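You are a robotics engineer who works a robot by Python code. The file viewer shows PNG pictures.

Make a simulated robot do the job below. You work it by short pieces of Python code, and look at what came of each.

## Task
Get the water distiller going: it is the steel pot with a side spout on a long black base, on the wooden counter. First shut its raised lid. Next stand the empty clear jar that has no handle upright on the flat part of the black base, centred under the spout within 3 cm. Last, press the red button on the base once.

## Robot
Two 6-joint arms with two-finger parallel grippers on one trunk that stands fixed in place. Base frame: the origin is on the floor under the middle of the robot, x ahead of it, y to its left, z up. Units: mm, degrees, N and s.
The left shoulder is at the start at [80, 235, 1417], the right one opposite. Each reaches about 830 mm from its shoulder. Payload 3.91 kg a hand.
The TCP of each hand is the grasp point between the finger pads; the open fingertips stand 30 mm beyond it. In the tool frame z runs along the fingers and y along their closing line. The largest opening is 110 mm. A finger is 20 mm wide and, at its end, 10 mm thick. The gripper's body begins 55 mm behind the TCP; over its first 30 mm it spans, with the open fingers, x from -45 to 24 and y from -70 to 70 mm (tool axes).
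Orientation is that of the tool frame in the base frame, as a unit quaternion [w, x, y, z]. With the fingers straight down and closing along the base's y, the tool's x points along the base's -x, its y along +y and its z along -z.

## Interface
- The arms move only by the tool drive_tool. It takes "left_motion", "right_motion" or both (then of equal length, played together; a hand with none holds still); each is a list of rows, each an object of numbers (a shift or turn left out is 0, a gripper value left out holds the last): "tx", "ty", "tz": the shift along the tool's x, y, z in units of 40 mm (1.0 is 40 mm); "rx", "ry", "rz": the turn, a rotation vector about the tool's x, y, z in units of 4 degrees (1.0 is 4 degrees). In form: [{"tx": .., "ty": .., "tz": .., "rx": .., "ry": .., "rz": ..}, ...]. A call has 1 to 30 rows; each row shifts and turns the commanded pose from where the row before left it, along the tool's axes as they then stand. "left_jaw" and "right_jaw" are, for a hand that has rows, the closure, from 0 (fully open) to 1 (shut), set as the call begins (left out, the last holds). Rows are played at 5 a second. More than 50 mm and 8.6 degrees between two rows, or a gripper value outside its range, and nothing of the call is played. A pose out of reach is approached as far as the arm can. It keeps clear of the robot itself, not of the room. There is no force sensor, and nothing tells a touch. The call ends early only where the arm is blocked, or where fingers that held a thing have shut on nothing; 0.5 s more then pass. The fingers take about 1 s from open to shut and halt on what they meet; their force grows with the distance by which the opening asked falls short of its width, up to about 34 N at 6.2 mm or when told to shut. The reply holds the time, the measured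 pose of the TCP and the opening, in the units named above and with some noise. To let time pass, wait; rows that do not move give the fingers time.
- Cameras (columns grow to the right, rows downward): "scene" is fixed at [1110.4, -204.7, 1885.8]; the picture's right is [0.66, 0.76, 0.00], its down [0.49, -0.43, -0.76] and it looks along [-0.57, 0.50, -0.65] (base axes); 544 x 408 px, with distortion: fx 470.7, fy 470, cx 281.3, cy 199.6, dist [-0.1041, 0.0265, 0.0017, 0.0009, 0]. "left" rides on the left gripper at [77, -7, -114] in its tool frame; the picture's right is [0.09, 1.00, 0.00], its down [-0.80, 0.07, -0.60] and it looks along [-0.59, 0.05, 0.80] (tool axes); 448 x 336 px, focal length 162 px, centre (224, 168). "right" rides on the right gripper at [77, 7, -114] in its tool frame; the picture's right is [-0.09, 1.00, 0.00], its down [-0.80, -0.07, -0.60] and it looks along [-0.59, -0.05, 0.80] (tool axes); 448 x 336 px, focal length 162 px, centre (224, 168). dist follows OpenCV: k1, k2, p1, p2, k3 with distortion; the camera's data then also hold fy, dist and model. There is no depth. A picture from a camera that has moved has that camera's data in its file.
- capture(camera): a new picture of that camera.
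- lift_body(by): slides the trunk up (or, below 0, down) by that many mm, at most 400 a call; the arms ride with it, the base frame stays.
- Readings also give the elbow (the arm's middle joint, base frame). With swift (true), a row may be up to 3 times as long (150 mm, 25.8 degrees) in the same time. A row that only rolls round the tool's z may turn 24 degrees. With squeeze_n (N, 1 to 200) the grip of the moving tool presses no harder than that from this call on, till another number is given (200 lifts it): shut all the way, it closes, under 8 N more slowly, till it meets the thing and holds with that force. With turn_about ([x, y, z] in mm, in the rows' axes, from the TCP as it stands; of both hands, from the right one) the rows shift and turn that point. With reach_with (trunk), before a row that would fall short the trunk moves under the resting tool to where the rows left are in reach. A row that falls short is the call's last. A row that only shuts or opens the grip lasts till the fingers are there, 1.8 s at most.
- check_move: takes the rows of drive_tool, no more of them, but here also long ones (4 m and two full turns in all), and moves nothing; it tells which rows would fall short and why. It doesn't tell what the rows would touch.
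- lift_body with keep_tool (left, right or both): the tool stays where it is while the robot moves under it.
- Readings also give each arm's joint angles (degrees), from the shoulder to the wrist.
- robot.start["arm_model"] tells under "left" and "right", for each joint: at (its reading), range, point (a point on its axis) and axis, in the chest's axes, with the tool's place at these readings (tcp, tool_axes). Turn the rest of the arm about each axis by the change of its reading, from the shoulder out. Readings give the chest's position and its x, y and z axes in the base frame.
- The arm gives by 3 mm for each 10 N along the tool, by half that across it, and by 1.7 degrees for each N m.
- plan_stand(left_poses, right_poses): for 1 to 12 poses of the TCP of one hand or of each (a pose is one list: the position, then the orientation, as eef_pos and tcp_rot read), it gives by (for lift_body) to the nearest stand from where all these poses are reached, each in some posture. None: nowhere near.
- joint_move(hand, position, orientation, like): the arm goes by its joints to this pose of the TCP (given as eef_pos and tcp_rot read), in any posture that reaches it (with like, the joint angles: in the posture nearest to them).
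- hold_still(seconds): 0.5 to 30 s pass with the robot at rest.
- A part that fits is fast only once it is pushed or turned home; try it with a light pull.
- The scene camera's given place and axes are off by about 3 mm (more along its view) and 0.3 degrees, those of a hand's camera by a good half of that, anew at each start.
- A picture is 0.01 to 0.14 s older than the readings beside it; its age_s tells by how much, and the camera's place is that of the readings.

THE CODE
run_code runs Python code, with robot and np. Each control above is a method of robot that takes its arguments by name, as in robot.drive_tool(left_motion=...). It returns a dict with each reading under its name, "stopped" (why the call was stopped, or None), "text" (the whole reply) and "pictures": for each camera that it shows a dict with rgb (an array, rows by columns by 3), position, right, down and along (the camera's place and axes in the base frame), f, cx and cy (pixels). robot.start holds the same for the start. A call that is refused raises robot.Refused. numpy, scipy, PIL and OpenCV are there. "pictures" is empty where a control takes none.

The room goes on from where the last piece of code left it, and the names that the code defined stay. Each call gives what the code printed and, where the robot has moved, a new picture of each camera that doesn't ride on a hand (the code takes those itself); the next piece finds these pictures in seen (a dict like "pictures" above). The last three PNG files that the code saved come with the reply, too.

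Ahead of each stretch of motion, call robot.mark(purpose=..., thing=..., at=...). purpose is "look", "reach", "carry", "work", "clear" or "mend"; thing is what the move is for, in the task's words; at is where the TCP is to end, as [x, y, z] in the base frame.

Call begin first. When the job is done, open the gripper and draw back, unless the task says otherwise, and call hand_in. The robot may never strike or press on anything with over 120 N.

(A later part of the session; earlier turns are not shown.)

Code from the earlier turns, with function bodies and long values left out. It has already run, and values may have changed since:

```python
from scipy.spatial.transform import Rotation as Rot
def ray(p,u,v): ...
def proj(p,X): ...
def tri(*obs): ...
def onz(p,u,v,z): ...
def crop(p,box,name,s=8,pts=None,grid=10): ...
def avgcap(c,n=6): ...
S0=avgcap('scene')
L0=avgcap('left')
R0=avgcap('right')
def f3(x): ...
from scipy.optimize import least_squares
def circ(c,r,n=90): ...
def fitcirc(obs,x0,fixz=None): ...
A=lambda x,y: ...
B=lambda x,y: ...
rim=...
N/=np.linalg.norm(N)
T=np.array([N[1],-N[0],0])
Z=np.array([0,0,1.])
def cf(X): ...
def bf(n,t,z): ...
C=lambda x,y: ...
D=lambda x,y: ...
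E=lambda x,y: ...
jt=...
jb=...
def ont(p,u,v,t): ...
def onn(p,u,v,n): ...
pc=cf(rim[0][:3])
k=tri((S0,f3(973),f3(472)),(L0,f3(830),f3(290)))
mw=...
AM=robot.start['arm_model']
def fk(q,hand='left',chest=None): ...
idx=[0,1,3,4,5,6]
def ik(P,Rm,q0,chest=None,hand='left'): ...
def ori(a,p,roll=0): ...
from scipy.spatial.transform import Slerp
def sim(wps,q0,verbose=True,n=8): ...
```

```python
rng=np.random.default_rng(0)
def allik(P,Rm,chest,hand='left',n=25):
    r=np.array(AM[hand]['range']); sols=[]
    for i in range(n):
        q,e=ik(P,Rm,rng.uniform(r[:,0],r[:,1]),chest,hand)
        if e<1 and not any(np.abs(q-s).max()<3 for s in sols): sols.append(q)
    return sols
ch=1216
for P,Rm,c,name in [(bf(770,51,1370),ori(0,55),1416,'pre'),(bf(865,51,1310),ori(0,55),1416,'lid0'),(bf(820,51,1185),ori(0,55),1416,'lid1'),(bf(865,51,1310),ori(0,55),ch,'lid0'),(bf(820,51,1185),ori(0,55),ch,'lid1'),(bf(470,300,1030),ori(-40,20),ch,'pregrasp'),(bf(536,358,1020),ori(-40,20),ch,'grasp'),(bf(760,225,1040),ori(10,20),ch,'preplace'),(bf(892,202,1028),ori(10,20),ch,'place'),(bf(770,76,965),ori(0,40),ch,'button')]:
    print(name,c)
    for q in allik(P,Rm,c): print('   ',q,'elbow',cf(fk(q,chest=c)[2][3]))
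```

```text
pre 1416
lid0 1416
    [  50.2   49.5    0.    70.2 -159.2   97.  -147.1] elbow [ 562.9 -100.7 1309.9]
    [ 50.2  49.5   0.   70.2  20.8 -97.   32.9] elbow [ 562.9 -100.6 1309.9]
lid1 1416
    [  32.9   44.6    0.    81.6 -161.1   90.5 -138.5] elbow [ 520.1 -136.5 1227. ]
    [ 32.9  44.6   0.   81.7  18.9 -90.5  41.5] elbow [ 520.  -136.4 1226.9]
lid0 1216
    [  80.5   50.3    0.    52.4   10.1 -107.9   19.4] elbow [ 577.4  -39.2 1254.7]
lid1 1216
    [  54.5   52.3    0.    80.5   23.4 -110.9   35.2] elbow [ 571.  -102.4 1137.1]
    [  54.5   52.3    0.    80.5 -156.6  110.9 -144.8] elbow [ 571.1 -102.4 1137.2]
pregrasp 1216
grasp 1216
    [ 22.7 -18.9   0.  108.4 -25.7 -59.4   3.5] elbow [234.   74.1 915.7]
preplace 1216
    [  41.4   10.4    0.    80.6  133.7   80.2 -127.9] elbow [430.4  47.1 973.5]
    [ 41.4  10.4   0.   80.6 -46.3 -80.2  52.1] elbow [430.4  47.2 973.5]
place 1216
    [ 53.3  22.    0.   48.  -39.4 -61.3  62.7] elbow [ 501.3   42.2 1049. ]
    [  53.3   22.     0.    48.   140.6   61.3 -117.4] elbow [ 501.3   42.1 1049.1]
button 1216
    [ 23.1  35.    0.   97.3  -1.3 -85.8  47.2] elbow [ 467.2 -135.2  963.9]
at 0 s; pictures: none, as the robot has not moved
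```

```python
Ppre,Rpre=bf(760,51,1370),ori(0,42)
sols=allik(Ppre,Rpre,1416);print(sols)
qpre=[s for s in sols if s[5]<0][0]
q0=np.array(AM['left']['at'])
for s in np.linspace(0,1,9):
    p,r,pts=fk(q0+(qpre-q0)*s);print(round(s,2),cf(p),'z',np.round(cf(r[:,2]),2).tolist(),'elbow',cf(pts[3]),'wrist',cf(pts[5]))
for ch in (1316,1276):
  print(ch)
  sim([(bf(865,51,1310),ori(0,50),1416,'lid0'),(bf(820,51,1185),ori(0,50),1416,'lid1'),(bf(700,100,1230),ori(-15,40),1416,'mid0'),(bf(490,270,1020+1416-ch),ori(-60,20),1416,'mid'),(bf(490,270,1020),ori(-60,20),ch,'pregrasp'),(bf(539,355,1020),ori(-60,20),ch,'grasp'),(bf(600,270,1060),ori(-35,20),ch,'carry'),(bf(760,215,1040),ori(5,20),ch,'preplace'),(bf(892,202,1028),ori(10,20),ch,'place'),(bf(760,225,1040),ori(10,20),ch,'back'),(bf(730,76,975),ori(0,40),ch,'prebutton'),(bf(780,76,965),ori(0,40),ch,'button')],qpre)
```

```text
[array([  41.9,   52.7,    0. ,  105. ,   19.3, -111.7,   45.5]), array([  41.9,   52.7,    0. ,  105. , -160.7,  111.7, -134.5])]
0.0 [ 584.5  -45.7 1422.9] z [0.0, 0.0, -1.0] elbow [ 420.2 -283.8 1647.6] wrist [ 583.9  -46.  1612.9]
0.12 [ 618.   -65.9 1410.9] z [0.11, 0.0, -0.99] elbow [ 441.  -312.7 1600.5] wrist [ 596.1  -66.8 1599.6]
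0.25 [ 651.8  -75.8 1397.1] z [0.23, 0.01, -0.97] elbow [ 462.7 -328.1 1548.6] wrist [ 607.8  -78.4 1581.9]
0.38 [ 684.1  -75.2 1383.6] z [0.35, 0.02, -0.94] elbow [ 484.5 -329.2 1494.8] wrist [ 618.2  -79.9 1561.8]
0.5 [ 713.   -64.7 1372.5] z [0.45, 0.03, -0.89] elbow [ 505.5 -315.8 1442. ] wrist [ 626.7  -71.1 1541.6]
0.62 [ 736.7  -45.3 1364.9] z [0.55, 0.04, -0.83] elbow [ 524.3 -288.7 1393. ] wrist [ 632.2  -52.4 1523.4]
0.75 [ 753.5  -18.4 1361.9] z [0.63, 0.03, -0.78] elbow [ 539.4 -249.1 1350.1] wrist [ 633.5  -24.7 1509.1]
0.88 [ 761.6   14.3 1363.7] z [0.7, 0.02, -0.72] elbow [ 549.3 -199.1 1315.2] wrist [ 629.4   10.5 1500.1]
1.0 [ 760.    51.  1370.3] z [0.74, 0.0, -0.67] elbow [ 552.5 -141.3 1289.7] wrist [ 618.7   51.  1497.4]
1316
lid0 [ 47.3  49.6   0.   74.5  18.7 -94.2  34.8] err 0.0 step 5 min|q6| 94 elbow [ 558.5 -109.5 1298.1] wrist [ 742.8   51.  1455.5]
lid1 [ 30.6  43.9   0.   84.7  15.  -87.4  43. ] err 0.0 step 2 min|q6| 87 elbow [ 512.6 -142.3 1217.2] wrist [ 697.8   51.  1330.5]
mid0 [ 22.6  38.3   0.  115.8  10.3 -95.8  40.2] err 0.0 step 5 min|q6| 89 elbow [ 474.9 -151.4 1174.1] wrist [ 559.3   62.3 1352.1]
mid [ -0.3  -8.    0.  117.8  14.4 -50.8 -22. ] err 0.0 step 12 min|q6| 51 elbow [ 201.1  -61.6 1069.5] wrist [ 400.7  115.4 1185. ]
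pregrasp [ -0.3  -8.    0.  117.8  14.4 -50.8 -22. ] err 0.0 step 0 min|q6| 51 elbow [201.1 -61.6 969.5] wrist [ 400.7  115.4 1085. ]
grasp [ 14.8  -6.3   0.   99.9   9.9 -45.8 -15.6] err 0.0 step 2 min|q6| 46 elbow [268.   -3.  984.3] wrist [ 449.7  200.4 1085. ]
carry [ 14.3  -2.3   0.  109.6 -17.2 -54.9  13.3] err 0.0 step 4 min|q6| 46 elbow [285.  -21.  981.9] wrist [ 453.7  167.6 1124.9]
preplace [ 32.4   9.4   0.   75.9 -47.5 -66.6  59.6] err 0.0 step 6 min|q6| 55 elbow [ 401.6   13.2 1036.5] wrist [ 582.1  230.6 1104.9]
place [ 53.7  19.    0.   28.2 -52.2 -49.4  81.5] err 0.0 step 10 min|q6| 49 elbow [ 490.7   57.2 1145.8] wrist [ 716.1  233.  1092.9]
back [ 35.9   7.8   0.   70.3 -52.2 -69.9  64.6] err 0.0 step 9 min|q6| 54 elbow [ 404.1   35.  1047.9] wrist [ 584.1  256.  1104.9]
prebutton [ 14.2  25.9   0.   96.4 -11.  -76.6  49.6] err 0.0 step 5 min|q6| 71 elbow [ 404.3 -137.7 1016.9] wrist [ 584.4   76.  1097. ]
button [ 19.1  28.9   0.   84.5  -8.1 -69.4  49.7] err 0.0 step 2 min|q6| 69 elbow [ 433.4 -127.4 1035. ] wrist [ 634.4   76.  1087. ]
1276
lid0 [ 47.3  49.6   0.   74.5  18.7 -94.2  34.8] err 0.0 step 5 min|q6| 94 elbow [ 558.5 -109.5 1298.1] wrist [ 742.8   51.  1455.5]
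lid1 [ 30.6  43.9   0.   84.7  15.  -87.4  43. ] err 0.0 step 2 min|q6| 87 elbow [ 512.6 -142.3 1217.2] wrist [ 697.8   51.  1330.5]
mid0 [ 22.6  38.3   0.  115.8  10.3 -95.8  40.2] err 0.0 step 5 min|q6| 89 elbow [ 474.9 -151.4 1174.1] wrist [ 559.3   62.3 1352.1]
mid [  3.1  -7.8   0.  123.2  11.7 -58.8 -18.3] err 0.0 step 11 min|q6| 59 elbow [ 215.9  -47.9 1071. ] wrist [ 400.7  115.4 1225. ]
pregrasp [  3.1  -7.8   0.  123.2  11.7 -58.8 -18.3] err 0.0 step 0 min|q6| 59 elbow [215.9 -47.9 931. ] wrist [ 400.7  115.4 1085. ]
grasp [ 17.5  -6.1   0.  104.9   8.1 -53.  -12.8] err 0.0 step 2 min|q6| 53 elbow [279.1   7.9 949.5] wrist [ 449.7  200.4 1085. ]
carry [ 18.   -1.3   0.  113.8 -16.1 -62.6  12.2] err 0.0 step 3 min|q6| 54 elbow [303.3  -8.3 949. ] wrist [ 453.7  167.6 1124.9]
preplace [ 34.3  10.5   0.   80.7 -44.5 -71.1  54.4] err 0.0 step 6 min|q6| 63 elbow [ 412.1   17.1 1004.8] wrist [ 582.1  230.6 1104.9]
place [ 52.3  20.2   0.   38.8 -45.6 -54.8  72. ] err 0.0 step 8 min|q6| 55 elbow [ 492.9   46.9 1100.4] wrist [ 716.1  233.  1092.9]
back [ 37.6   8.7   0.   75.2 -49.6 -74.   59.1] err 0.0 step 7 min|q6| 58 elbow [ 413.1   38.5 1015.7] wrist [ 584.1  256.  1104.9]
prebutton [ 16.3  28.6   0.  101.   -8.  -83.1  48.4] err 0.0 step 6 min|q6| 75 elbow [ 422.2 -139.3  988.4] wrist [ 584.4   76.  1097.1]
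button [ 20.6  31.4   0.   89.4  -5.1 -75.6  48.4] err 0.0 step 2 min|q6| 76 elbow [ 447.4 -131.3 1006.2] wrist [ 634.4   76.  1087.1]
at 0 s; pictures: none, as the robot has not moved
```

```python
def quat(Rm): x,y,z,w=Rot.from_matrix(Rm).as_quat(); return [float(w),float(x),float(y),float(z)]
def mat(q): return Rot.from_quat([q[1],q[2],q[3],q[0]]).as_matrix()
def show(r):
    global last; last=r
    print('stopped',r['stopped'],'t',r['time_s'],'tcp',cf(r['left_eef_pos']),'gap',r['left_finger_gap'],'q',r['left_joint angles'],'chest',r['chest position'],'R',r['right_eef_pos'])
robot.mark(purpose='reach',thing='raised lid of the water distiller',at=Ppre.tolist())
r=robot.joint_move(hand='left',position=Ppre.tolist(),orientation=quat(Rpre),like=qpre.tolist());show(r);print(r['text'])
L1=avgcap('left');S1=avgcap('scene')
crop(L1,(0,0,448,336),'a.png',3,grid=20)
```

```text
Traceback (most recent call last):
  File "code9", line 8, in <module>
    r=robot.joint_move(hand='left',position=Ppre.tolist(),orientation=quat(Rpre),like=qpre.tolist());show(r);print(r['text'])
Refused: it found no way there; nothing moved
at 0 s; pictures: scene
```

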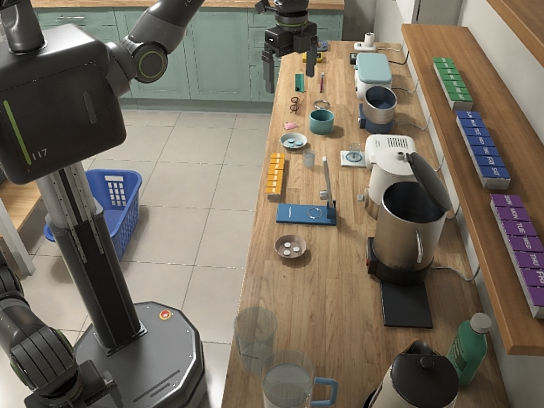

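```python
def rows_between(P0,Ra,poses):
    rows=[]
    for P1,Rb in poses:
        d=Ra.T@(P1-P0)/40; w=np.degrees(Rot.from_matrix(Ra.T@Rb).as_rotvec())/4
        rows.append(dict(tx=float(d[0]),ty=float(d[1]),tz=float(d[2]),rx=float(w[0]),ry=float(w[1]),rz=float(w[2])));P0,Ra=P1,Rb
    return rows
def line(P0,Ra,P1,Rb,step=30,dstep=6):
    n=int(max(1,np.ceil(np.linalg.norm(P1-P0)/step),np.ceil(np.degrees(Rot.from_matrix(Ra.T@Rb).magnitude())/dstep)))
    sl=Slerp([0,1],Rot.from_matrix([Ra,Rb]))
    return [(P0+(P1-P0)*s,sl(s).as_matrix()) for s in np.linspace(0,1,n+1)[1:]]
last=robot.start
def cur(): return np.array(last['left_eef_pos']),mat(last['left_tcp_rot'])
for P,Rm in [(Ppre,Rpre),(bf(760,51,1350),ori(0,35))]:
    print(robot.check_move(left_motion=rows_between(*cur(),line(*cur(),P,Rm)))['text'])
    print(robot.plan_stand(left_poses=[P.tolist()+quat(Rm)])['text'])
    print(allik(P,Rm,1416))
```

```text
left hand would fall short: row 8, 9, 10, 11 (row 8: joint 2 at its end (1 is at the shoulder); short by 10.0 mm and 3.0 degrees; another posture of the arm reaches the last pose; with reach_with the robot looks for a place from which the rows are in reach)
by: 0.0
[array([  41.9,   52.7,    0. ,  105. ,   19.3, -111.7,   45.5]), array([  41.9,   52.7,    0. ,  105. , -160.7,  111.7, -134.5])]
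left hand would fall short: row 9, 10, 11, 12 (row 9: joint 2 at its end (1 is at the shoulder); short by 10.0 mm and 3.0 degrees; another posture of the arm reaches the last pose; with reach_with the robot looks for a place from which the rows are in reach)
by: 0.0
[array([  36.1,   50.9,    0. ,  109.1,   12.1, -105.5,   46.5])]
at 0 s; pictures: scene
```

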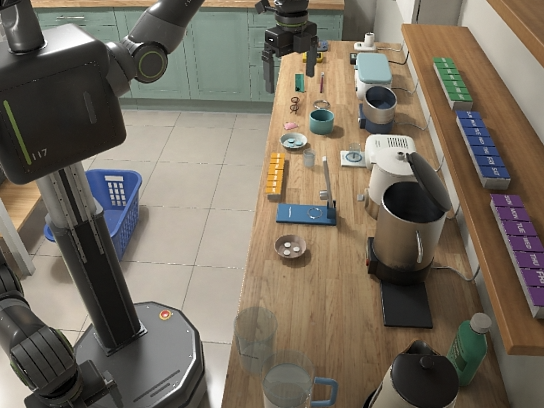

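```python
Ppre,Rpre=bf(750,51,1360),ori(0,33)
sols=allik(Ppre,Rpre,1416);print(sols)
qpre=[s for s in sols if s[5]<0][0]
for s in np.linspace(0,1,5):
    p,r,pts=fk(q0+(qpre-q0)*s);print(round(s,2),cf(p),'elbow',cf(pts[3]),'wrist',cf(pts[5]))
robot.mark(purpose='reach',thing='raised lid of the water distiller',at=Ppre.tolist())
try:
    r=robot.joint_move(hand='left',position=Ppre.tolist(),orientation=quat(Rpre),like=qpre.tolist());show(r);print(r['text'])
    L1=avgcap('left');S1=avgcap('scene')
    crop(L1,(0,0,448,336),'a.png',3,grid=20)
except robot.Refused as e: print(e)
```

```text
[array([  36.1,   50.9,    0. ,  111.9,   10.7, -107. ,   46.7])]
0.0 [ 584.5  -45.7 1422.9] elbow [ 420.2 -283.8 1647.6] wrist [ 583.9  -46.  1612.9]
0.25 [ 651.4  -74.8 1385. ] elbow [ 464.4 -328.  1545.7] wrist [ 604.5  -74.4 1569.1]
0.5 [ 711.1  -58.8 1355.5] elbow [ 504.4 -317.9 1434.2] wrist [ 616.2  -63.7 1520. ]
0.75 [ 748.1  -10.7 1347.1] elbow [ 532.3 -255.3 1334.2] wrist [ 613.6  -18.1 1481.2]
1.0 [ 750.    51.  1360.3] elbow [ 538.4 -152.3 1262.6] wrist [ 590.6   51.  1463.7]
it found no way there; nothing moved
at 0 s; pictures: scene
```

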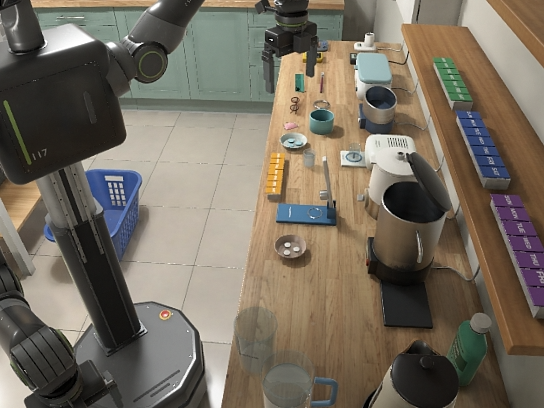

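```python
done=False
for (n,t,z,a,p) in [(720,40,1370,0,28),(700,20,1380,-5,22),(690,0,1400,0,15),(680,-40,1400,10,15)]:
    Ppre,Rpre=bf(n,t,z),ori(a,p)
    sols=[s for s in allik(Ppre,Rpre,1416) if s[5]<0 and s[1]<90];print((n,t,z,a,p),sols)
    if not sols: continue
    qpre=sols[0]
    robot.mark(purpose='reach',thing='raised lid of the water distiller',at=Ppre.tolist())
    try:
        r=robot.joint_move(hand='left',position=Ppre.tolist(),orientation=quat(Rpre),like=qpre.tolist());show(r);print(r['text'])
        L1=avgcap('left');S1=avgcap('scene')
        crop(L1,(0,0,448,336),'a.png',3,grid=20);done=True;break
    except robot.Refused as e: print(e)
```

```text
(720, 40, 1370, 0, 28) [array([  32.9,   52.3,    0. ,  120.6,    8.4, -109.3,   49. ])]
it found no way there; nothing moved
(700, 20, 1380, -5, 22) [array([  25. ,   62.9,    0. ,  128.7,   14.8, -102.2,   57.4])]
it found no way there; nothing moved
(690, 0, 1400, 0, 15) [array([  23.8,   63.9,    0. ,  132.5,    6.7, -105.2,   58.9])]
it found no way there; nothing moved
(680, -40, 1400, 10, 15) [array([  21.9,   67.3,    0. ,  134.3,    4.5, -114. ,   63.6])]
stopped None t 3.7 tcp [ 679.2  -39.9 1400.7] gap 109.8 q [-23.0, 144.0, 0.0, 133.2, 37.8, -77.8, 142.0] chest [5.2, 1.2, 1416.3] R [640.8, -233.8, 1118.2]
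time_s: 3.7
left_eef_pos: [450.6, 509.8, 1400.7]
left_tcp_rot: [0.54, -0.368, 0.703, 0.283]
left_finger_gap: 109.8
left_joint angles: [-23.0, 144.0, 0.0, 133.2, 37.8, -77.8, 142.0]
left_elbow: [180.8, 446.6, 1678.3]
right_eef_pos: [640.8, -233.8, 1118.2]
right_tcp_rot: [-0.001, 0.0, 1.0, -0.001]
right_finger_gap: 110.0
right_joint angles: [48.2, 11.2, 0.0, 67.6, 13.4, -114.6, 8.1]
right_elbow: [363.3, -268.8, 1206.4]
trunk travel left (down, up): [-912.0, 28.0]
chest position: [5.2, 1.2, 1416.3]
chest axes: [[1.0, 0.0, -0.004], [0.0, 1.0, -0.001], [0.004, 0.001, 1.0]]
at 4 s; pictures: scene, a.png
```

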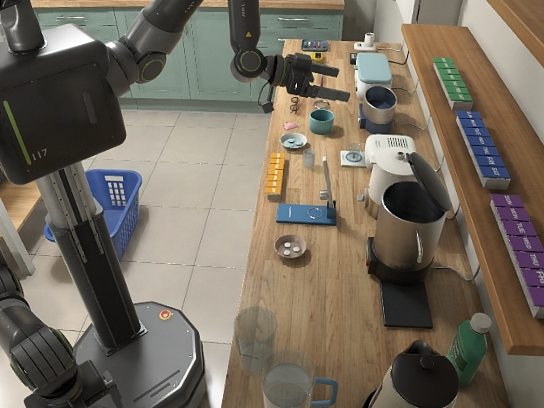

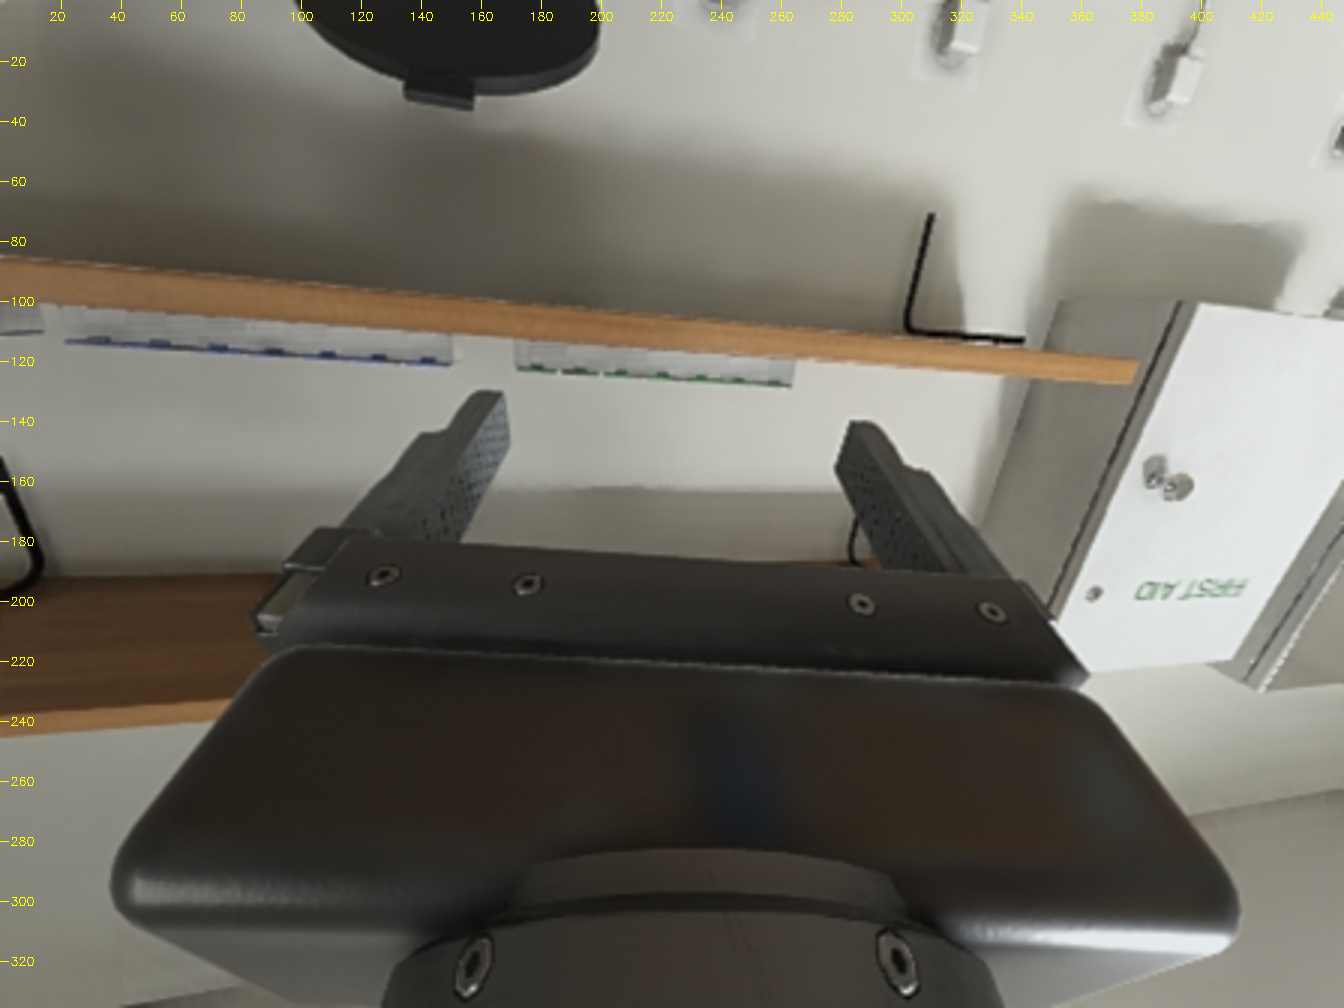

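```python
k=tri((S1,*A(402,82)),(L1,f3(473),f3(103)));print('tab far corner',k,cf(k[0]))
k=tri((S1,*A(410,130)),(L1,f3(404),f3(94)));print('tab near corner',k,cf(k[0]))
k=tri((S1,f3(1206),f3(72)),(L1,f3(1132),f3(384)));print('shelf corner',k,cf(k[0]))
qc=np.array(last['left_joint angles'])
Ppre,Rpre=bf(800,51,1345),ori(0,42)
sols=allik(Ppre,Rpre,1416);print(sols)
qpre=[s for s in sols if s[5]<0][0]
off=cur()[0]-fk(qc)[0];print('model off',off)
poses=[]
for s in np.linspace(0,1,21)[1:]:
    p,r,pts=fk(qc+(qpre-qc)*s);poses.append((p+off*(1-s),r))
    if round(s*20)%2==0: print(round(s,2),cf(p),np.round(cf(r[:,2]),2).tolist(),'elbow',cf(pts[3]),'wrist',cf(pts[5]))
print(robot.check_move(left_motion=rows_between(*cur(),poses)))
```

```text
tab far corner (array([ 632.8,  587.2, 1269.4]), [3.6, 3.6]) [ 862.6   34.7 1269.4]
tab near corner (array([ 654.1,  564.3, 1270.3]), [2.9, 2.9]) [ 861.4   66.  1270.3]
shelf corner (array([ 279.3, 1004.6, 1379.2]), [2.2, 2.2]) [ 909.3 -510.3 1379.2]
[array([  40.9,   51.7,    0. ,   96.6,   17.3, -102.9,   42.8]), array([  40.9,   51.7,    0. ,   96.6, -162.6,  102.9, -137.2])]
model off [ 5.8  1.3 -1.8]
0.1 [ 697.3  -58.9 1428.7] [0.96, -0.19, -0.22] elbow [ 446.7 -240.6 1651. ] wrist [ 515.2  -23.8 1469.8]
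0.2 [ 717.8  -77.9 1446.4] [0.96, -0.21, -0.2] elbow [ 453.  -283.3 1614.8] wrist [ 536.   -37.3 1483.9]
0.3 [ 736.4  -96.5 1454.2] [0.95, -0.24, -0.2] elbow [ 462.  -314.  1570.1] wrist [ 556.2  -50.1 1492.7]
0.4 [ 753.6 -110.7 1451.8] [0.93, -0.27, -0.23] elbow [ 473.8 -330.8 1520. ] wrist [ 575.9  -59.7 1496.1]
0.5 [ 769.5 -116.7 1440.3] [0.92, -0.28, -0.29] elbow [ 488.  -332.7 1467.8] wrist [ 595.3  -63.9 1494.6]
0.6 [ 784.  -111.3 1421.8] [0.9, -0.27, -0.36] elbow [ 503.6 -319.5 1416.9] wrist [ 613.9  -60.5 1489.5]
0.7 [ 796.1  -92.2 1399.5] [0.87, -0.23, -0.44] elbow [ 519.4 -291.8 1370.4] wrist [ 631.   -47.9 1482.6]
0.8 [ 804.2  -58.2 1377.1] [0.84, -0.17, -0.52] elbow [ 533.5 -251.  1331.1] wrist [ 645.4  -25.1 1476. ]
0.9 [ 806.3   -9.9 1358. ] [0.79, -0.09, -0.6] elbow [ 544.2 -199.4 1301.3] wrist [ 655.3    8.1 1471.9]
1.0 [ 800.    51.  1345.3] [0.74, 0.0, -0.67] elbow [ 549.5 -139.7 1282.1] wrist [ 658.7   51.  1472.4]
{'stopped': None, 'text': 'left hand would fall short: row 18, 19, 20 (row 18: joint 2 at its end (1 is at the shoulder); short by 28.0 mm and 4.0 degrees; another posture of the arm reaches the last pose; with reach_with the robot looks for a place from which the rows are in reach)', 'left hand would fall short': 'row 18, 19, 20 (row 18: joint 2 at its end (1 is at the shoulder); short by 28.0 mm and 4.0 degrees; another posture of the arm reaches the last pose; with reach_with the robot looks for a place from which the rows are in reach)', 'pictures': {}}
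at 4 s; pictures: scene
```

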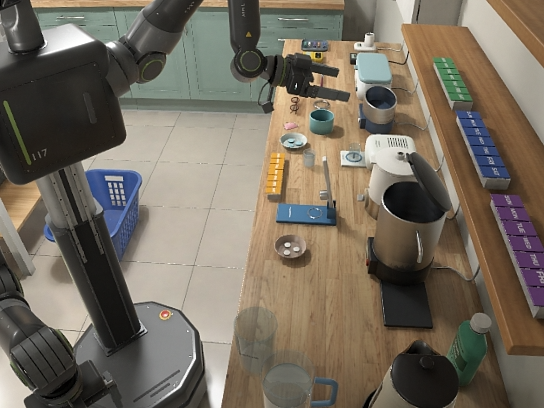

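```python
done=False
for (n,t,z,a,p) in [(800,51,1330,0,28),(800,51,1320,0,20),(780,51,1320,0,10)]:
    Ppre,Rpre=bf(n,t,z),ori(a,p)
    al=allik(Ppre,Rpre,1416);print((n,t,z,a,p),al)
    sols=[s for s in al if s[5]<0 and s[1]<90]
    if not sols or any(s[1]>90 for s in al): continue
    qpre=sols[0]
    robot.mark(purpose='reach',thing='raised lid of the water distiller',at=Ppre.tolist())
    try:
        r=robot.joint_move(hand='left',position=Ppre.tolist(),orientation=quat(Rpre),like=qpre.tolist());show(r);print(r['text'])
        L2=avgcap('left');S2=avgcap('scene')
        crop(L2,(0,0,448,336),'a.png',3,grid=20);done=True;break
    except robot.Refused as e: print(e)
```

```text
(800, 51, 1330, 0, 28) [array([ 32.7,  49. ,   0. , 103.2,   4.6, -92. ,  45.8])]
it found no way there; nothing moved
(800, 51, 1320, 0, 20) [array([ 28.3,  46.6,   0. , 105.1,  -4.3, -84.6,  47.8])]
it found no way there; nothing moved
(780, 51, 1320, 0, 10) [array([ 23.1,  43. ,   0. , 110.1, -16.2, -78.9,  50.2]), array([  23.1,   43.1,    0. ,  110.1,  163.8,   78.9, -129.8])]
it found no way there; nothing moved
at 4 s; pictures: scene
```

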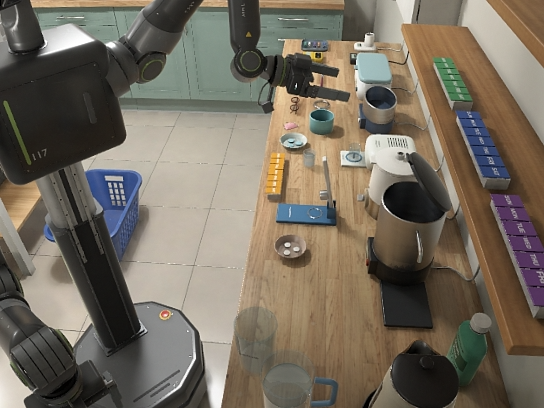

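```python
Ppre,Rpre=bf(790,51,1350),ori(0,42)
qpre=[s for s in allik(Ppre,Rpre,1416) if s[5]<0][0];print(qpre)
ax1=-np.array(AM['left']['axis'][0])
def foldpath(delta,dq1,n=24):
    poses=[]
    for s in np.linspace(0,1,n+1)[1:]:
        q=qc+(qpre-qc)*s
        q[0]+=dq1*np.sin(2*np.pi*s)*np.sin(np.pi*s)
        p,r,pts=fk(q);poses.append((p+off*(1-s**3)+ax1*delta*np.sin(np.pi*s)**2,r))
    return poses
for dq1 in (0,3,6):
    for delta in (0,2,4,7,10):
        print(dq1,delta,robot.check_move(left_motion=rows_between(*cur(),foldpath(delta,dq1)))['text'][:170])
```

```text
[  40.9   51.9    0.    98.8   17.8 -105.    43.6]
0 0 left hand would fall short: row 21, 22, 23, 24 (row 21: joint 2 at its end (1 is at the shoulder); short by 13.0 mm and 2.0 degrees; another posture of the arm reaches th
0 2 left hand would fall short: row 21, 22, 23, 24 (row 21: joint 2 at its end (1 is at the shoulder); short by 13.0 mm and 2.0 degrees; another posture of the arm reaches th
0 4 left hand would fall short: row 21, 22, 23, 24 (row 21: joint 2 at its end (1 is at the shoulder); short by 13.0 mm and 2.0 degrees; another posture of the arm reaches th
0 7 every row is in reach
0 10 every row is in reach
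3 0 left hand would fall short: row 21, 22, 23, 24 (row 21: joint 2 at its end (1 is at the shoulder); short by 13.0 mm and 1.0 degrees; another posture of the arm reaches th
3 2 left hand would fall short: row 21, 22, 23, 24 (row 21: joint 2 at its end (1 is at the shoulder); short by 13.0 mm and 1.0 degrees; another posture of the arm reaches th
3 4 left hand would fall short: row 21, 22, 23, 24 (row 21: joint 2 at its end (1 is at the shoulder); short by 13.0 mm and 2.0 degrees; another posture of the arm reaches th
3 7 every row is in reach
3 10 every row is in reach
6 0 left hand would fall short: row 21, 22, 23, 24 (row 21: joint 2 at its end (1 is at the shoulder); short by 16.0 mm and 2.0 degrees; another posture of the arm reaches th
6 2 left hand would fall short: row 21, 22, 23, 24 (row 21: joint 2 at its end (1 is at the shoulder); short by 14.0 mm and 1.0 degrees; another posture of the arm reaches th
6 4 left hand would fall short: row 21, 22, 23, 24 (row 21: joint 2 at its end (1 is at the shoulder); short by 14.0 mm and 1.0 degrees; another posture of the arm reaches th
6 7 every row is in reach
6 10 every row is in reach
at 4 s; pictures: scene
```

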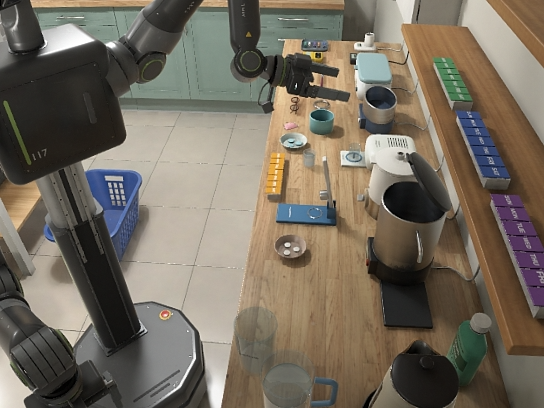

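```python
pts=[]
for s in np.linspace(0,1,11):
    e=fk(qc+(qpre-qc)*s)[2][3]; pts+=list(circ(e,70,24))
crop(S1,(150,0,400,220),'a.png',5,np.array(pts),grid=20)
print(proj(S1,[fk(qc+(qpre-qc)*s)[2][3] for s in np.linspace(0,1,11)]))
for dq1,delta in [(3,6),(3,9),(3,13),(3,16)]:
    print(dq1,delta,robot.check_move(left_motion=rows_between(*cur(),foldpath(delta,dq1)))['text'][:170])
for p,r in foldpath(9,3): print(cf(p),cf(p+30*r[:,2]))
```

```text
[[227.4 -62.2]
 [233.5 -55.1]
 [239.5 -43.1]
 [245.5 -27.5]
 [251.6  -9.5]
 [257.7  10. ]
 [263.4  30.2]
 [268.5  50.4]
 [272.6  70.2]
 [275.2  89. ]
 [275.6 106.4]]
3 6 every row is in reach
3 9 every row is in reach
3 13 left hand would fall short: row 9 (row 9: the arm can't take that pose from this posture; short by 9.0 mm and 1.0 degrees; another posture of the arm reaches the last pos
3 16 every row is in reach
[ 688.8  -46.  1413. ] [ 717.5  -51.1 1405.9]
[ 698.1  -52.6 1425.3] [ 726.9  -58.  1418.7]
[ 707.   -59.8 1437. ] [ 735.8  -65.4 1430.9]
[ 715.5  -67.4 1447.7] [ 744.4  -73.3 1442. ]
[ 723.8  -75.2 1456.6] [ 752.6  -81.4 1451.1]
[ 731.8  -83.2 1463.1] [ 760.6  -89.7 1457.7]
[ 739.6  -91.  1466.8] [ 768.3  -97.9 1461.3]
[ 747.3  -98.4 1467.3] [ 775.8 -105.6 1461.5]
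[ 754.7 -105.1 1464.6] [ 783.  -112.7 1458.3]
[ 761.8 -110.9 1458.8] [ 789.9 -118.8 1451.8]
[ 768.5 -115.4 1450.4] [ 796.3 -123.5 1442.7]
[ 774.7 -118.3 1440. ] [ 802.1 -126.6 1431.3]
[ 780.1 -119.2 1428.3] [ 807.2 -127.7 1418.6]
[ 784.9 -117.7 1416. ] [ 811.6 -126.2 1405.3]
[ 789.  -113.6 1404. ] [ 815.4 -121.9 1392.2]
[ 792.5 -106.4 1392.7] [ 818.4 -114.5 1379.9]
[ 795.4  -96.1 1382.8] [ 820.9 -103.6 1368.9]
[ 797.7  -82.4 1374.5] [ 822.8  -89.2 1359.6]
[ 799.2  -65.7 1367.8] [ 824.   -71.6 1351.9]
[ 799.8  -46.1 1362.7] [ 824.2  -51.  1345.9]
[ 799.4  -24.2 1358.8] [ 823.4  -27.9 1341.2]
[ 797.8   -0.3 1355.7] [ 821.3   -2.9 1337.3]
[ 794.7   24.9 1353. ] [ 817.6   23.6 1333.7]
[ 790.    51.  1350.3] [ 812.3   51.  1330.2]
at 4 s; pictures: scene, a.png
```

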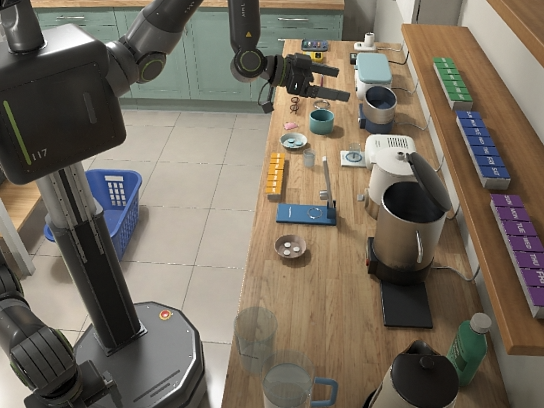

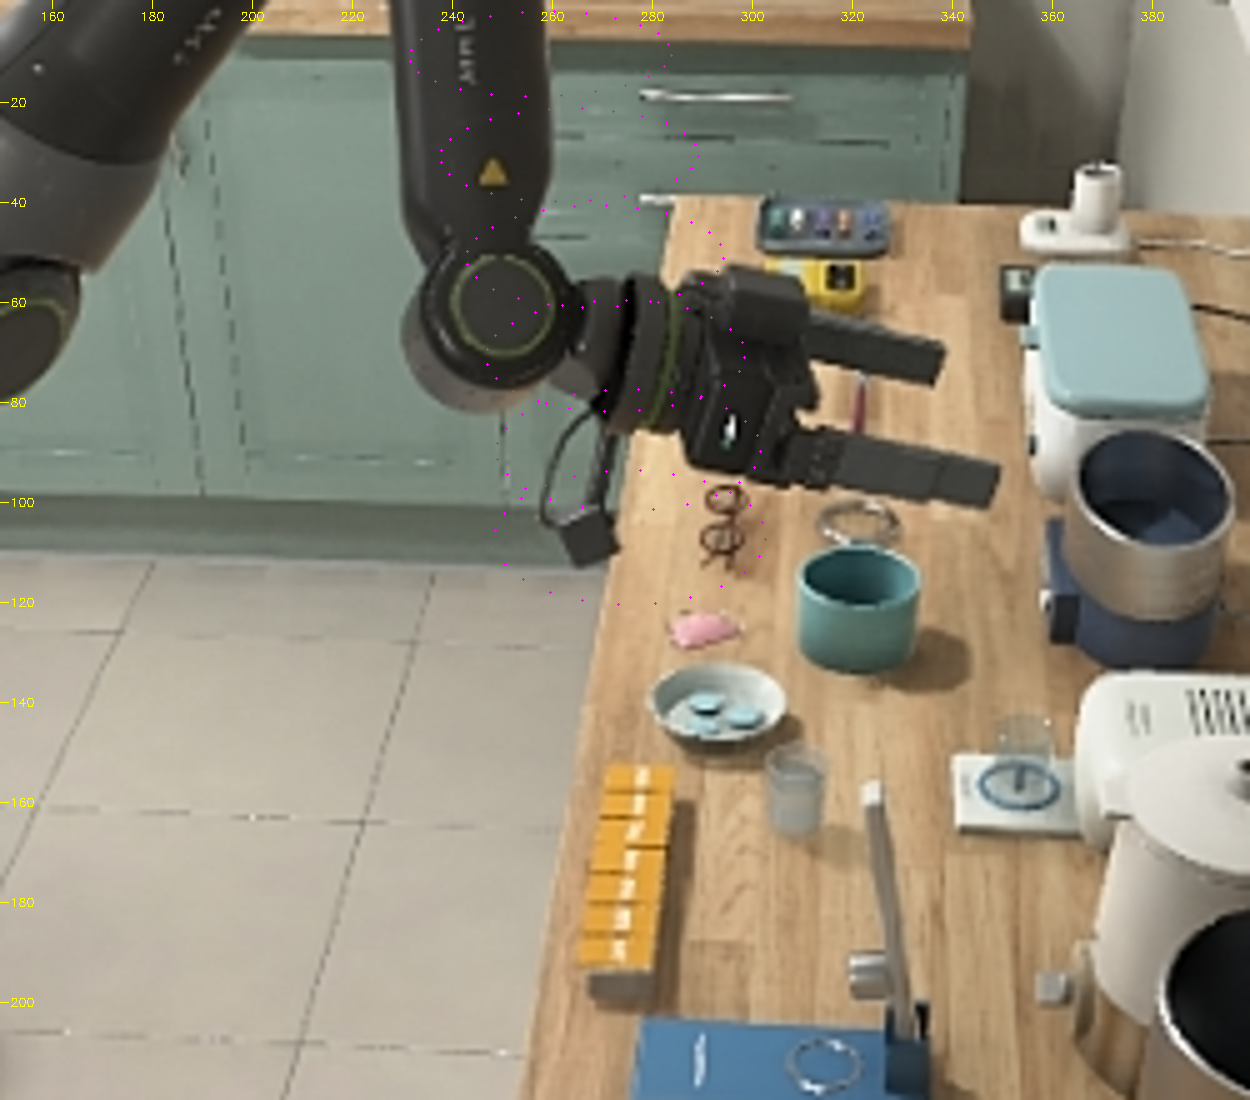

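```python
rows=rows_between(*cur(),foldpath(8,3))
print(robot.check_move(left_motion=rows)['text'])
robot.mark(purpose='reach',thing='raised lid of the water distiller',at=Ppre.tolist())
r=robot.drive_tool(left_motion=rows,left_jaw=1.0);show(r);print(r['text'])
L2=avgcap('left');S2=avgcap('scene')
crop(L2,(0,0,448,336),'a.png',3,grid=20)
```

```text
every row is in reach
stopped None t 9.6 tcp [ 790.    52.4 1349. ] gap 0.0 q [40.2, 52.8, 0.0, 100.6, 18.9, -105.5, 44.4] chest [7.1, 2.0, 1417.9] R [641.0, -233.6, 1117.8]
time_s: 9.6
left_eef_pos: [594.2, 523.2, 1349.0]
left_tcp_rot: [0.375, -0.348, 0.845, 0.155]
left_finger_gap: 0.0
left_joint angles: [40.2, 52.8, 0.0, 100.6, 18.9, -105.5, 44.4]
left_elbow: [284.8, 494.2, 1285.8]
right_eef_pos: [641.0, -233.6, 1117.8]
right_tcp_rot: [-0.001, 0.0, 1.0, -0.001]
right_finger_gap: 110.0
right_joint angles: [48.0, 11.1, 0.0, 67.9, 13.3, -114.6, 8.1]
right_elbow: [364.3, -270.1, 1205.0]
left joints allow a turn about the tool's z of: [210.0, -120.0]
trunk travel left (down, up): [-912.0, 28.0]
chest position: [7.1, 2.0, 1417.9]
chest axes: [[1.0, -0.0001, -0.0049], [0.0001, 1.0, -0.0011], [0.0049, 0.0011, 1.0]]
at 10 s; pictures: scene, a.png
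```

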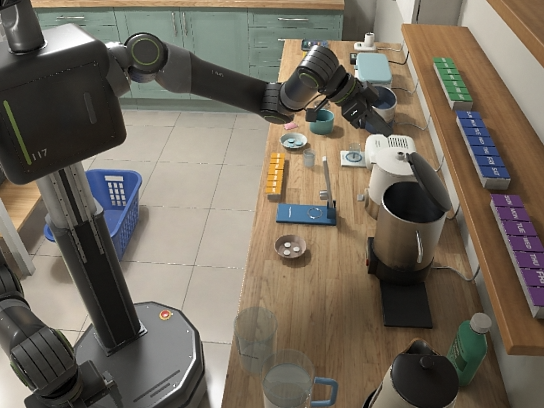

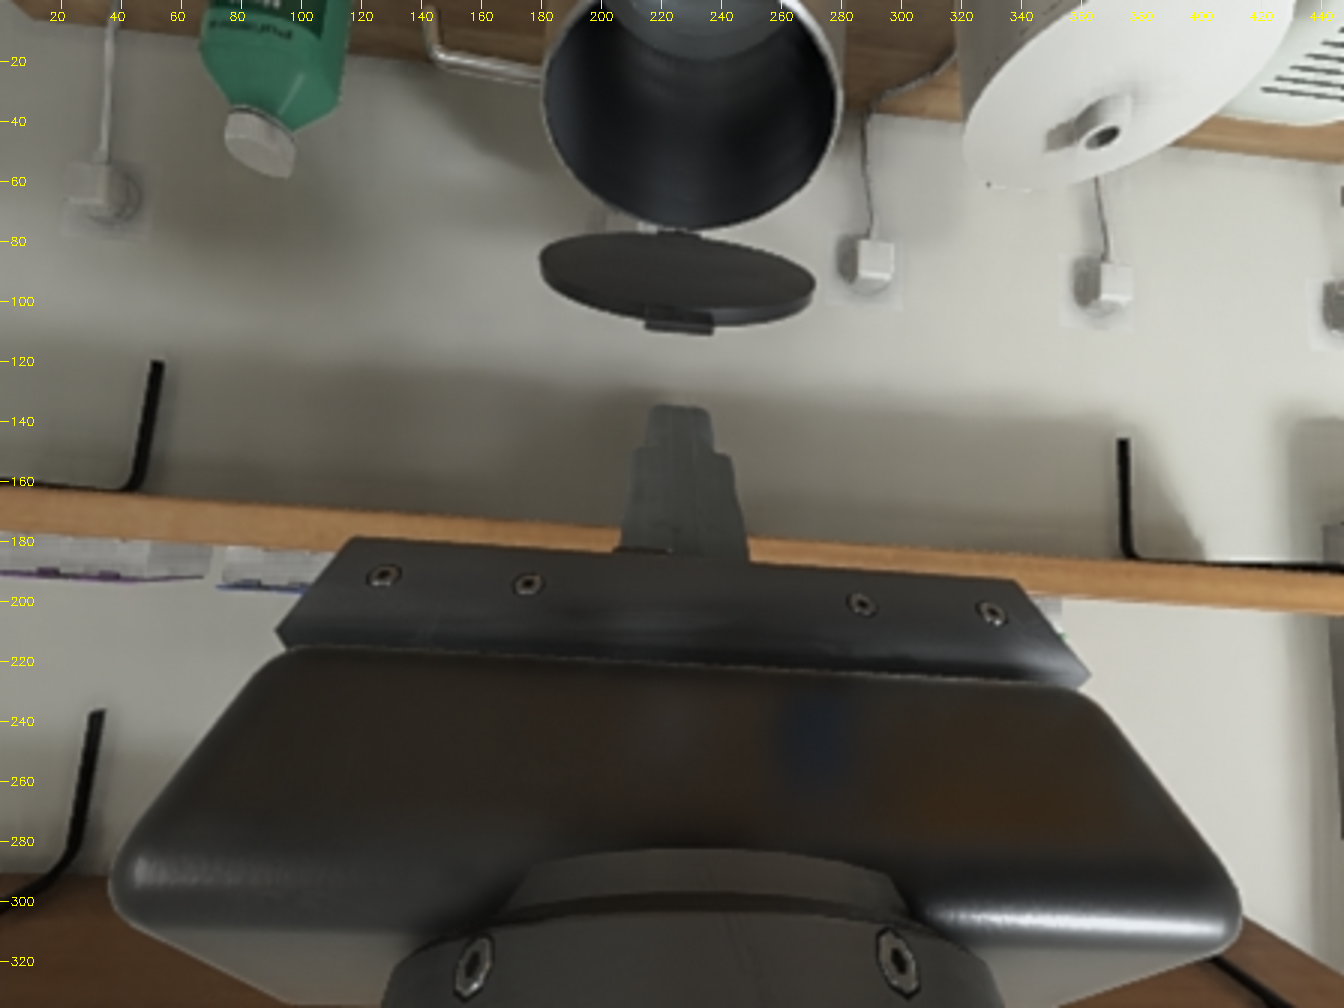

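```python
crop(L2,(130,0,290,125),'a.png',8)
F=lambda x,y:(f3(x),f3(y))
rim=fitcirc([(S0,[A(251,360),A(270,415),A(340,468),A(420,494),A(500,500),A(580,482),A(630,442),A(275,295),A(330,258),A(400,246),A(460,254)]),(L0,[B(441,706),B(480,640),B(560,575),B(690,536),B(800,555),B(880,610),B(912,680),B(908,730)]),(L2,[F(540,100),F(555,35),F(560,165),F(615,212),F(700,232),F(780,207),F(828,155),F(843,95),F(825,30)])],[669,601,1143,77]);print(rim,cf(rim[0][:3]))
for n,o in [('tab far',[(S1,*A(402,82)),(L1,*F(473,108)),(L2,*F(714,333))]),('tab near',[(S1,*A(410,128)),(L1,*F(404,98)),(L2,*F(645,328))]),('spout bend',[(S0,*A(485,675)),(L2,*F(437,57))]),('spout tip',[(S0,*A(476,730)),(L2,*F(432,10))]),('spout root',[(S0,*A(464,548)),(L2,*F(545,76))]),('bottle cap',[(S0,*F(1443,962)),(L2,*F(258,150))])]:
    k=tri(*o);print(n,cf(k[0]),k[1])
print('hinge',[cf(onn(L2,*F(680,233),n)) for n in (975,980,985)])
print('shelf',[cf(onn(L2,*F(200,y),909)) for y in (497,543)])
```

```text
(array([ 667.7,  601. , 1143. ,   78.9]), array([1.6, 0.6, 0.7, 0.8, 0.6, 0.1, 1.1, 1.2, 0.2, 0.8, 0.6, 0.5, 0.2,
       0.4, 0.7, 0.1, 0.9, 1.1, 1. , 0.1, 0.1, 0.8, 0.1, 0. , 0.4, 0.4,
       0.3, 1.4])) [ 897.    49.7 1143. ]
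tab far [ 862.5   34.5 1270.2] [3.0, 2.8, 1.0]
tab near [ 861.1   65.6 1271.1] [2.7, 2.6, 1.0]
spout bend [ 900.6  188.9 1110.2] [1.7, 1.7]
spout tip [ 900.6  193.7 1084. ] [2.8, 2.8]
spout root [ 899.2  129.1 1117.6] [2.9, 2.9]
bottle cap [ 999.4  360.1 1097.1] [2.6, 2.6]
hinge [array([ 975. ,   49.4, 1144.9]), array([ 980. ,   49.3, 1141.4]), array([ 985. ,   49.2, 1137.9])]
shelf [array([ 909. ,  284.2, 1356.1]), array([ 909. ,  280.7, 1379.1])]
at 10 s; pictures: a.png
```

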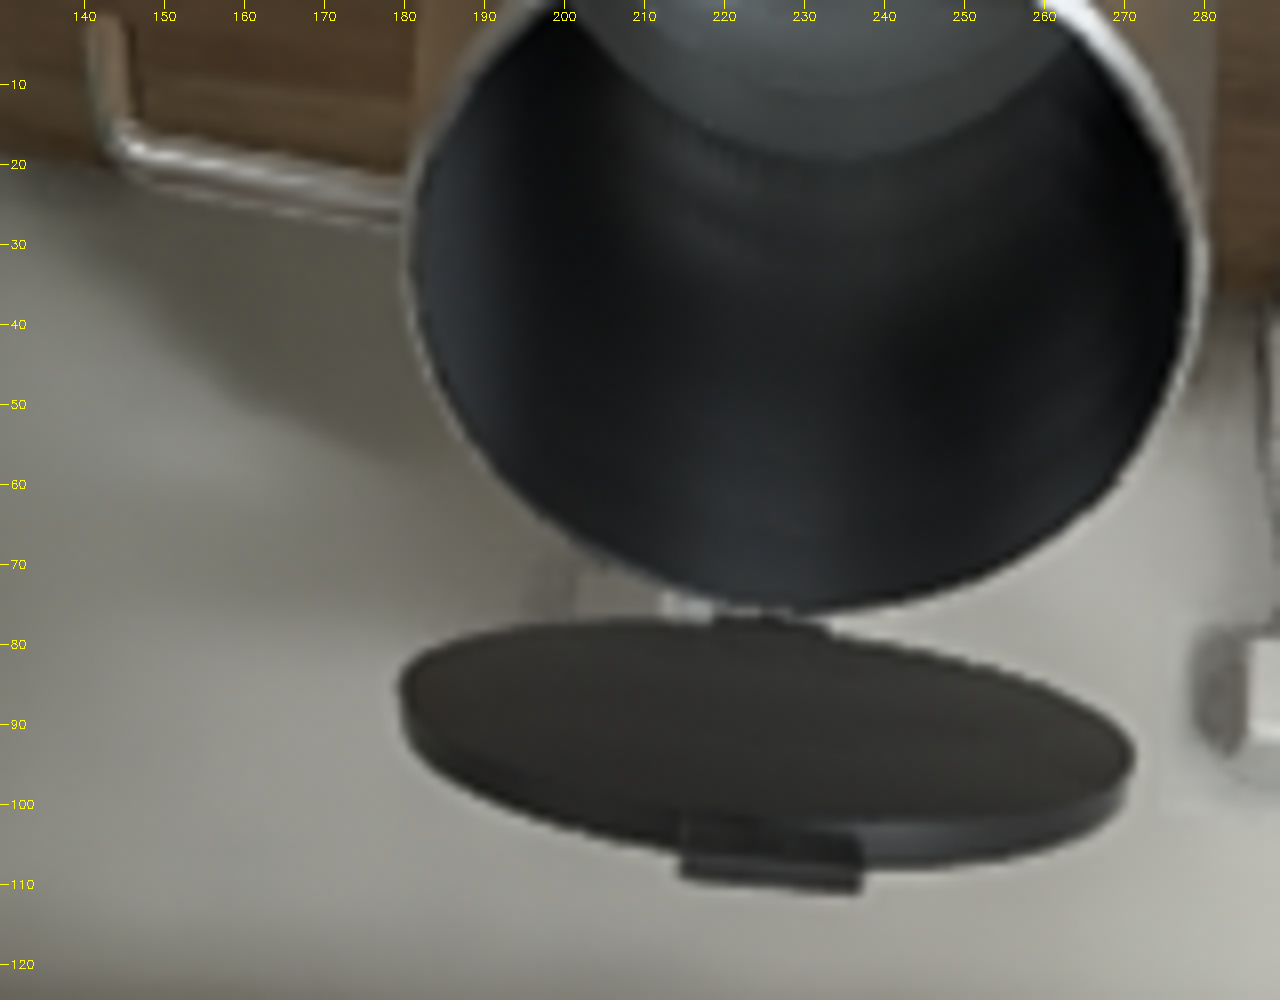

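```python
from scipy.interpolate import CubicSpline, PchipInterpolator
def lidpose(th,p,r=145,h=10):
    t=np.radians(th); c=bf(979-r*np.cos(t)+h*np.sin(t),50,1144+r*np.sin(t)+h*np.cos(t)); Rm=ori(0,p)
    return c-30*Rm[:,2]-10*Rm[:,0],Rm
cmd=(Ppre,Rpre)
def go(poses,check=True,**kw):
    global cmd
    rows=rows_between(*cmd,poses)
    if check:
        t=robot.check_move(left_motion=rows)['text']
        if 'every row' not in t: print(t); raise RuntimeError('reach')
    r=robot.drive_tool(left_motion=rows,**kw); cmd=poses[-1]; show(r)
    print(' aim',cf(cmd[0]),'rot err',np.degrees(Rot.from_matrix(cmd[1].T@cur()[1]).as_rotvec()))
    return r
p0=lidpose(50,45)
robot.mark(purpose='reach',thing='raised lid of the water distiller',at=p0[0].tolist())
go([(bf(812,51,1342),ori(0,43)),(bf(838,50,1331),ori(0,44)),(bf(860,50,1317),ori(0,45)),(bf(874,50,1302),ori(0,45)),p0])
arc=[lidpose(th,50-th/10) for th in (46,42,37,32,27,22,17,12,8,5,2.5,0.5,-1)]
robot.mark(purpose='work',thing='raised lid of the water distiller',at=arc[-1][0].tolist())
go(arc)
L3=avgcap('left');S3=avgcap('scene')
crop(L3,(0,0,448,336),'a.png',3,grid=20);crop(S3,(340,140,490,340),'b.png',6)
```

```text
stopped None t 11.5 tcp [ 878.9   49.3 1288.4] gap 0.0 q [43.1, 49.2, 0.0, 76.3, 16.2, -87.6, 36.6] chest [7.4, 2.4, 1417.9] R [641.0, -233.4, 1117.6]
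 aim [ 879.3   50.  1289.8] rot err [-0.1  0.2  0. ]
stopped None t 14.4 tcp [ 823.1   51.2 1181.7] gap 0.0 q [29.6, 44.4, 0.0, 85.8, 15.5, -87.1, 43.6] chest [5.9, 2.6, 1416.5] R [640.3, -233.5, 1118.0]
 aim [ 822.3   50.  1180.9] rot err [ 0.1 -0.2  0. ]
at 14 s; pictures: scene, a.png, b.png
```

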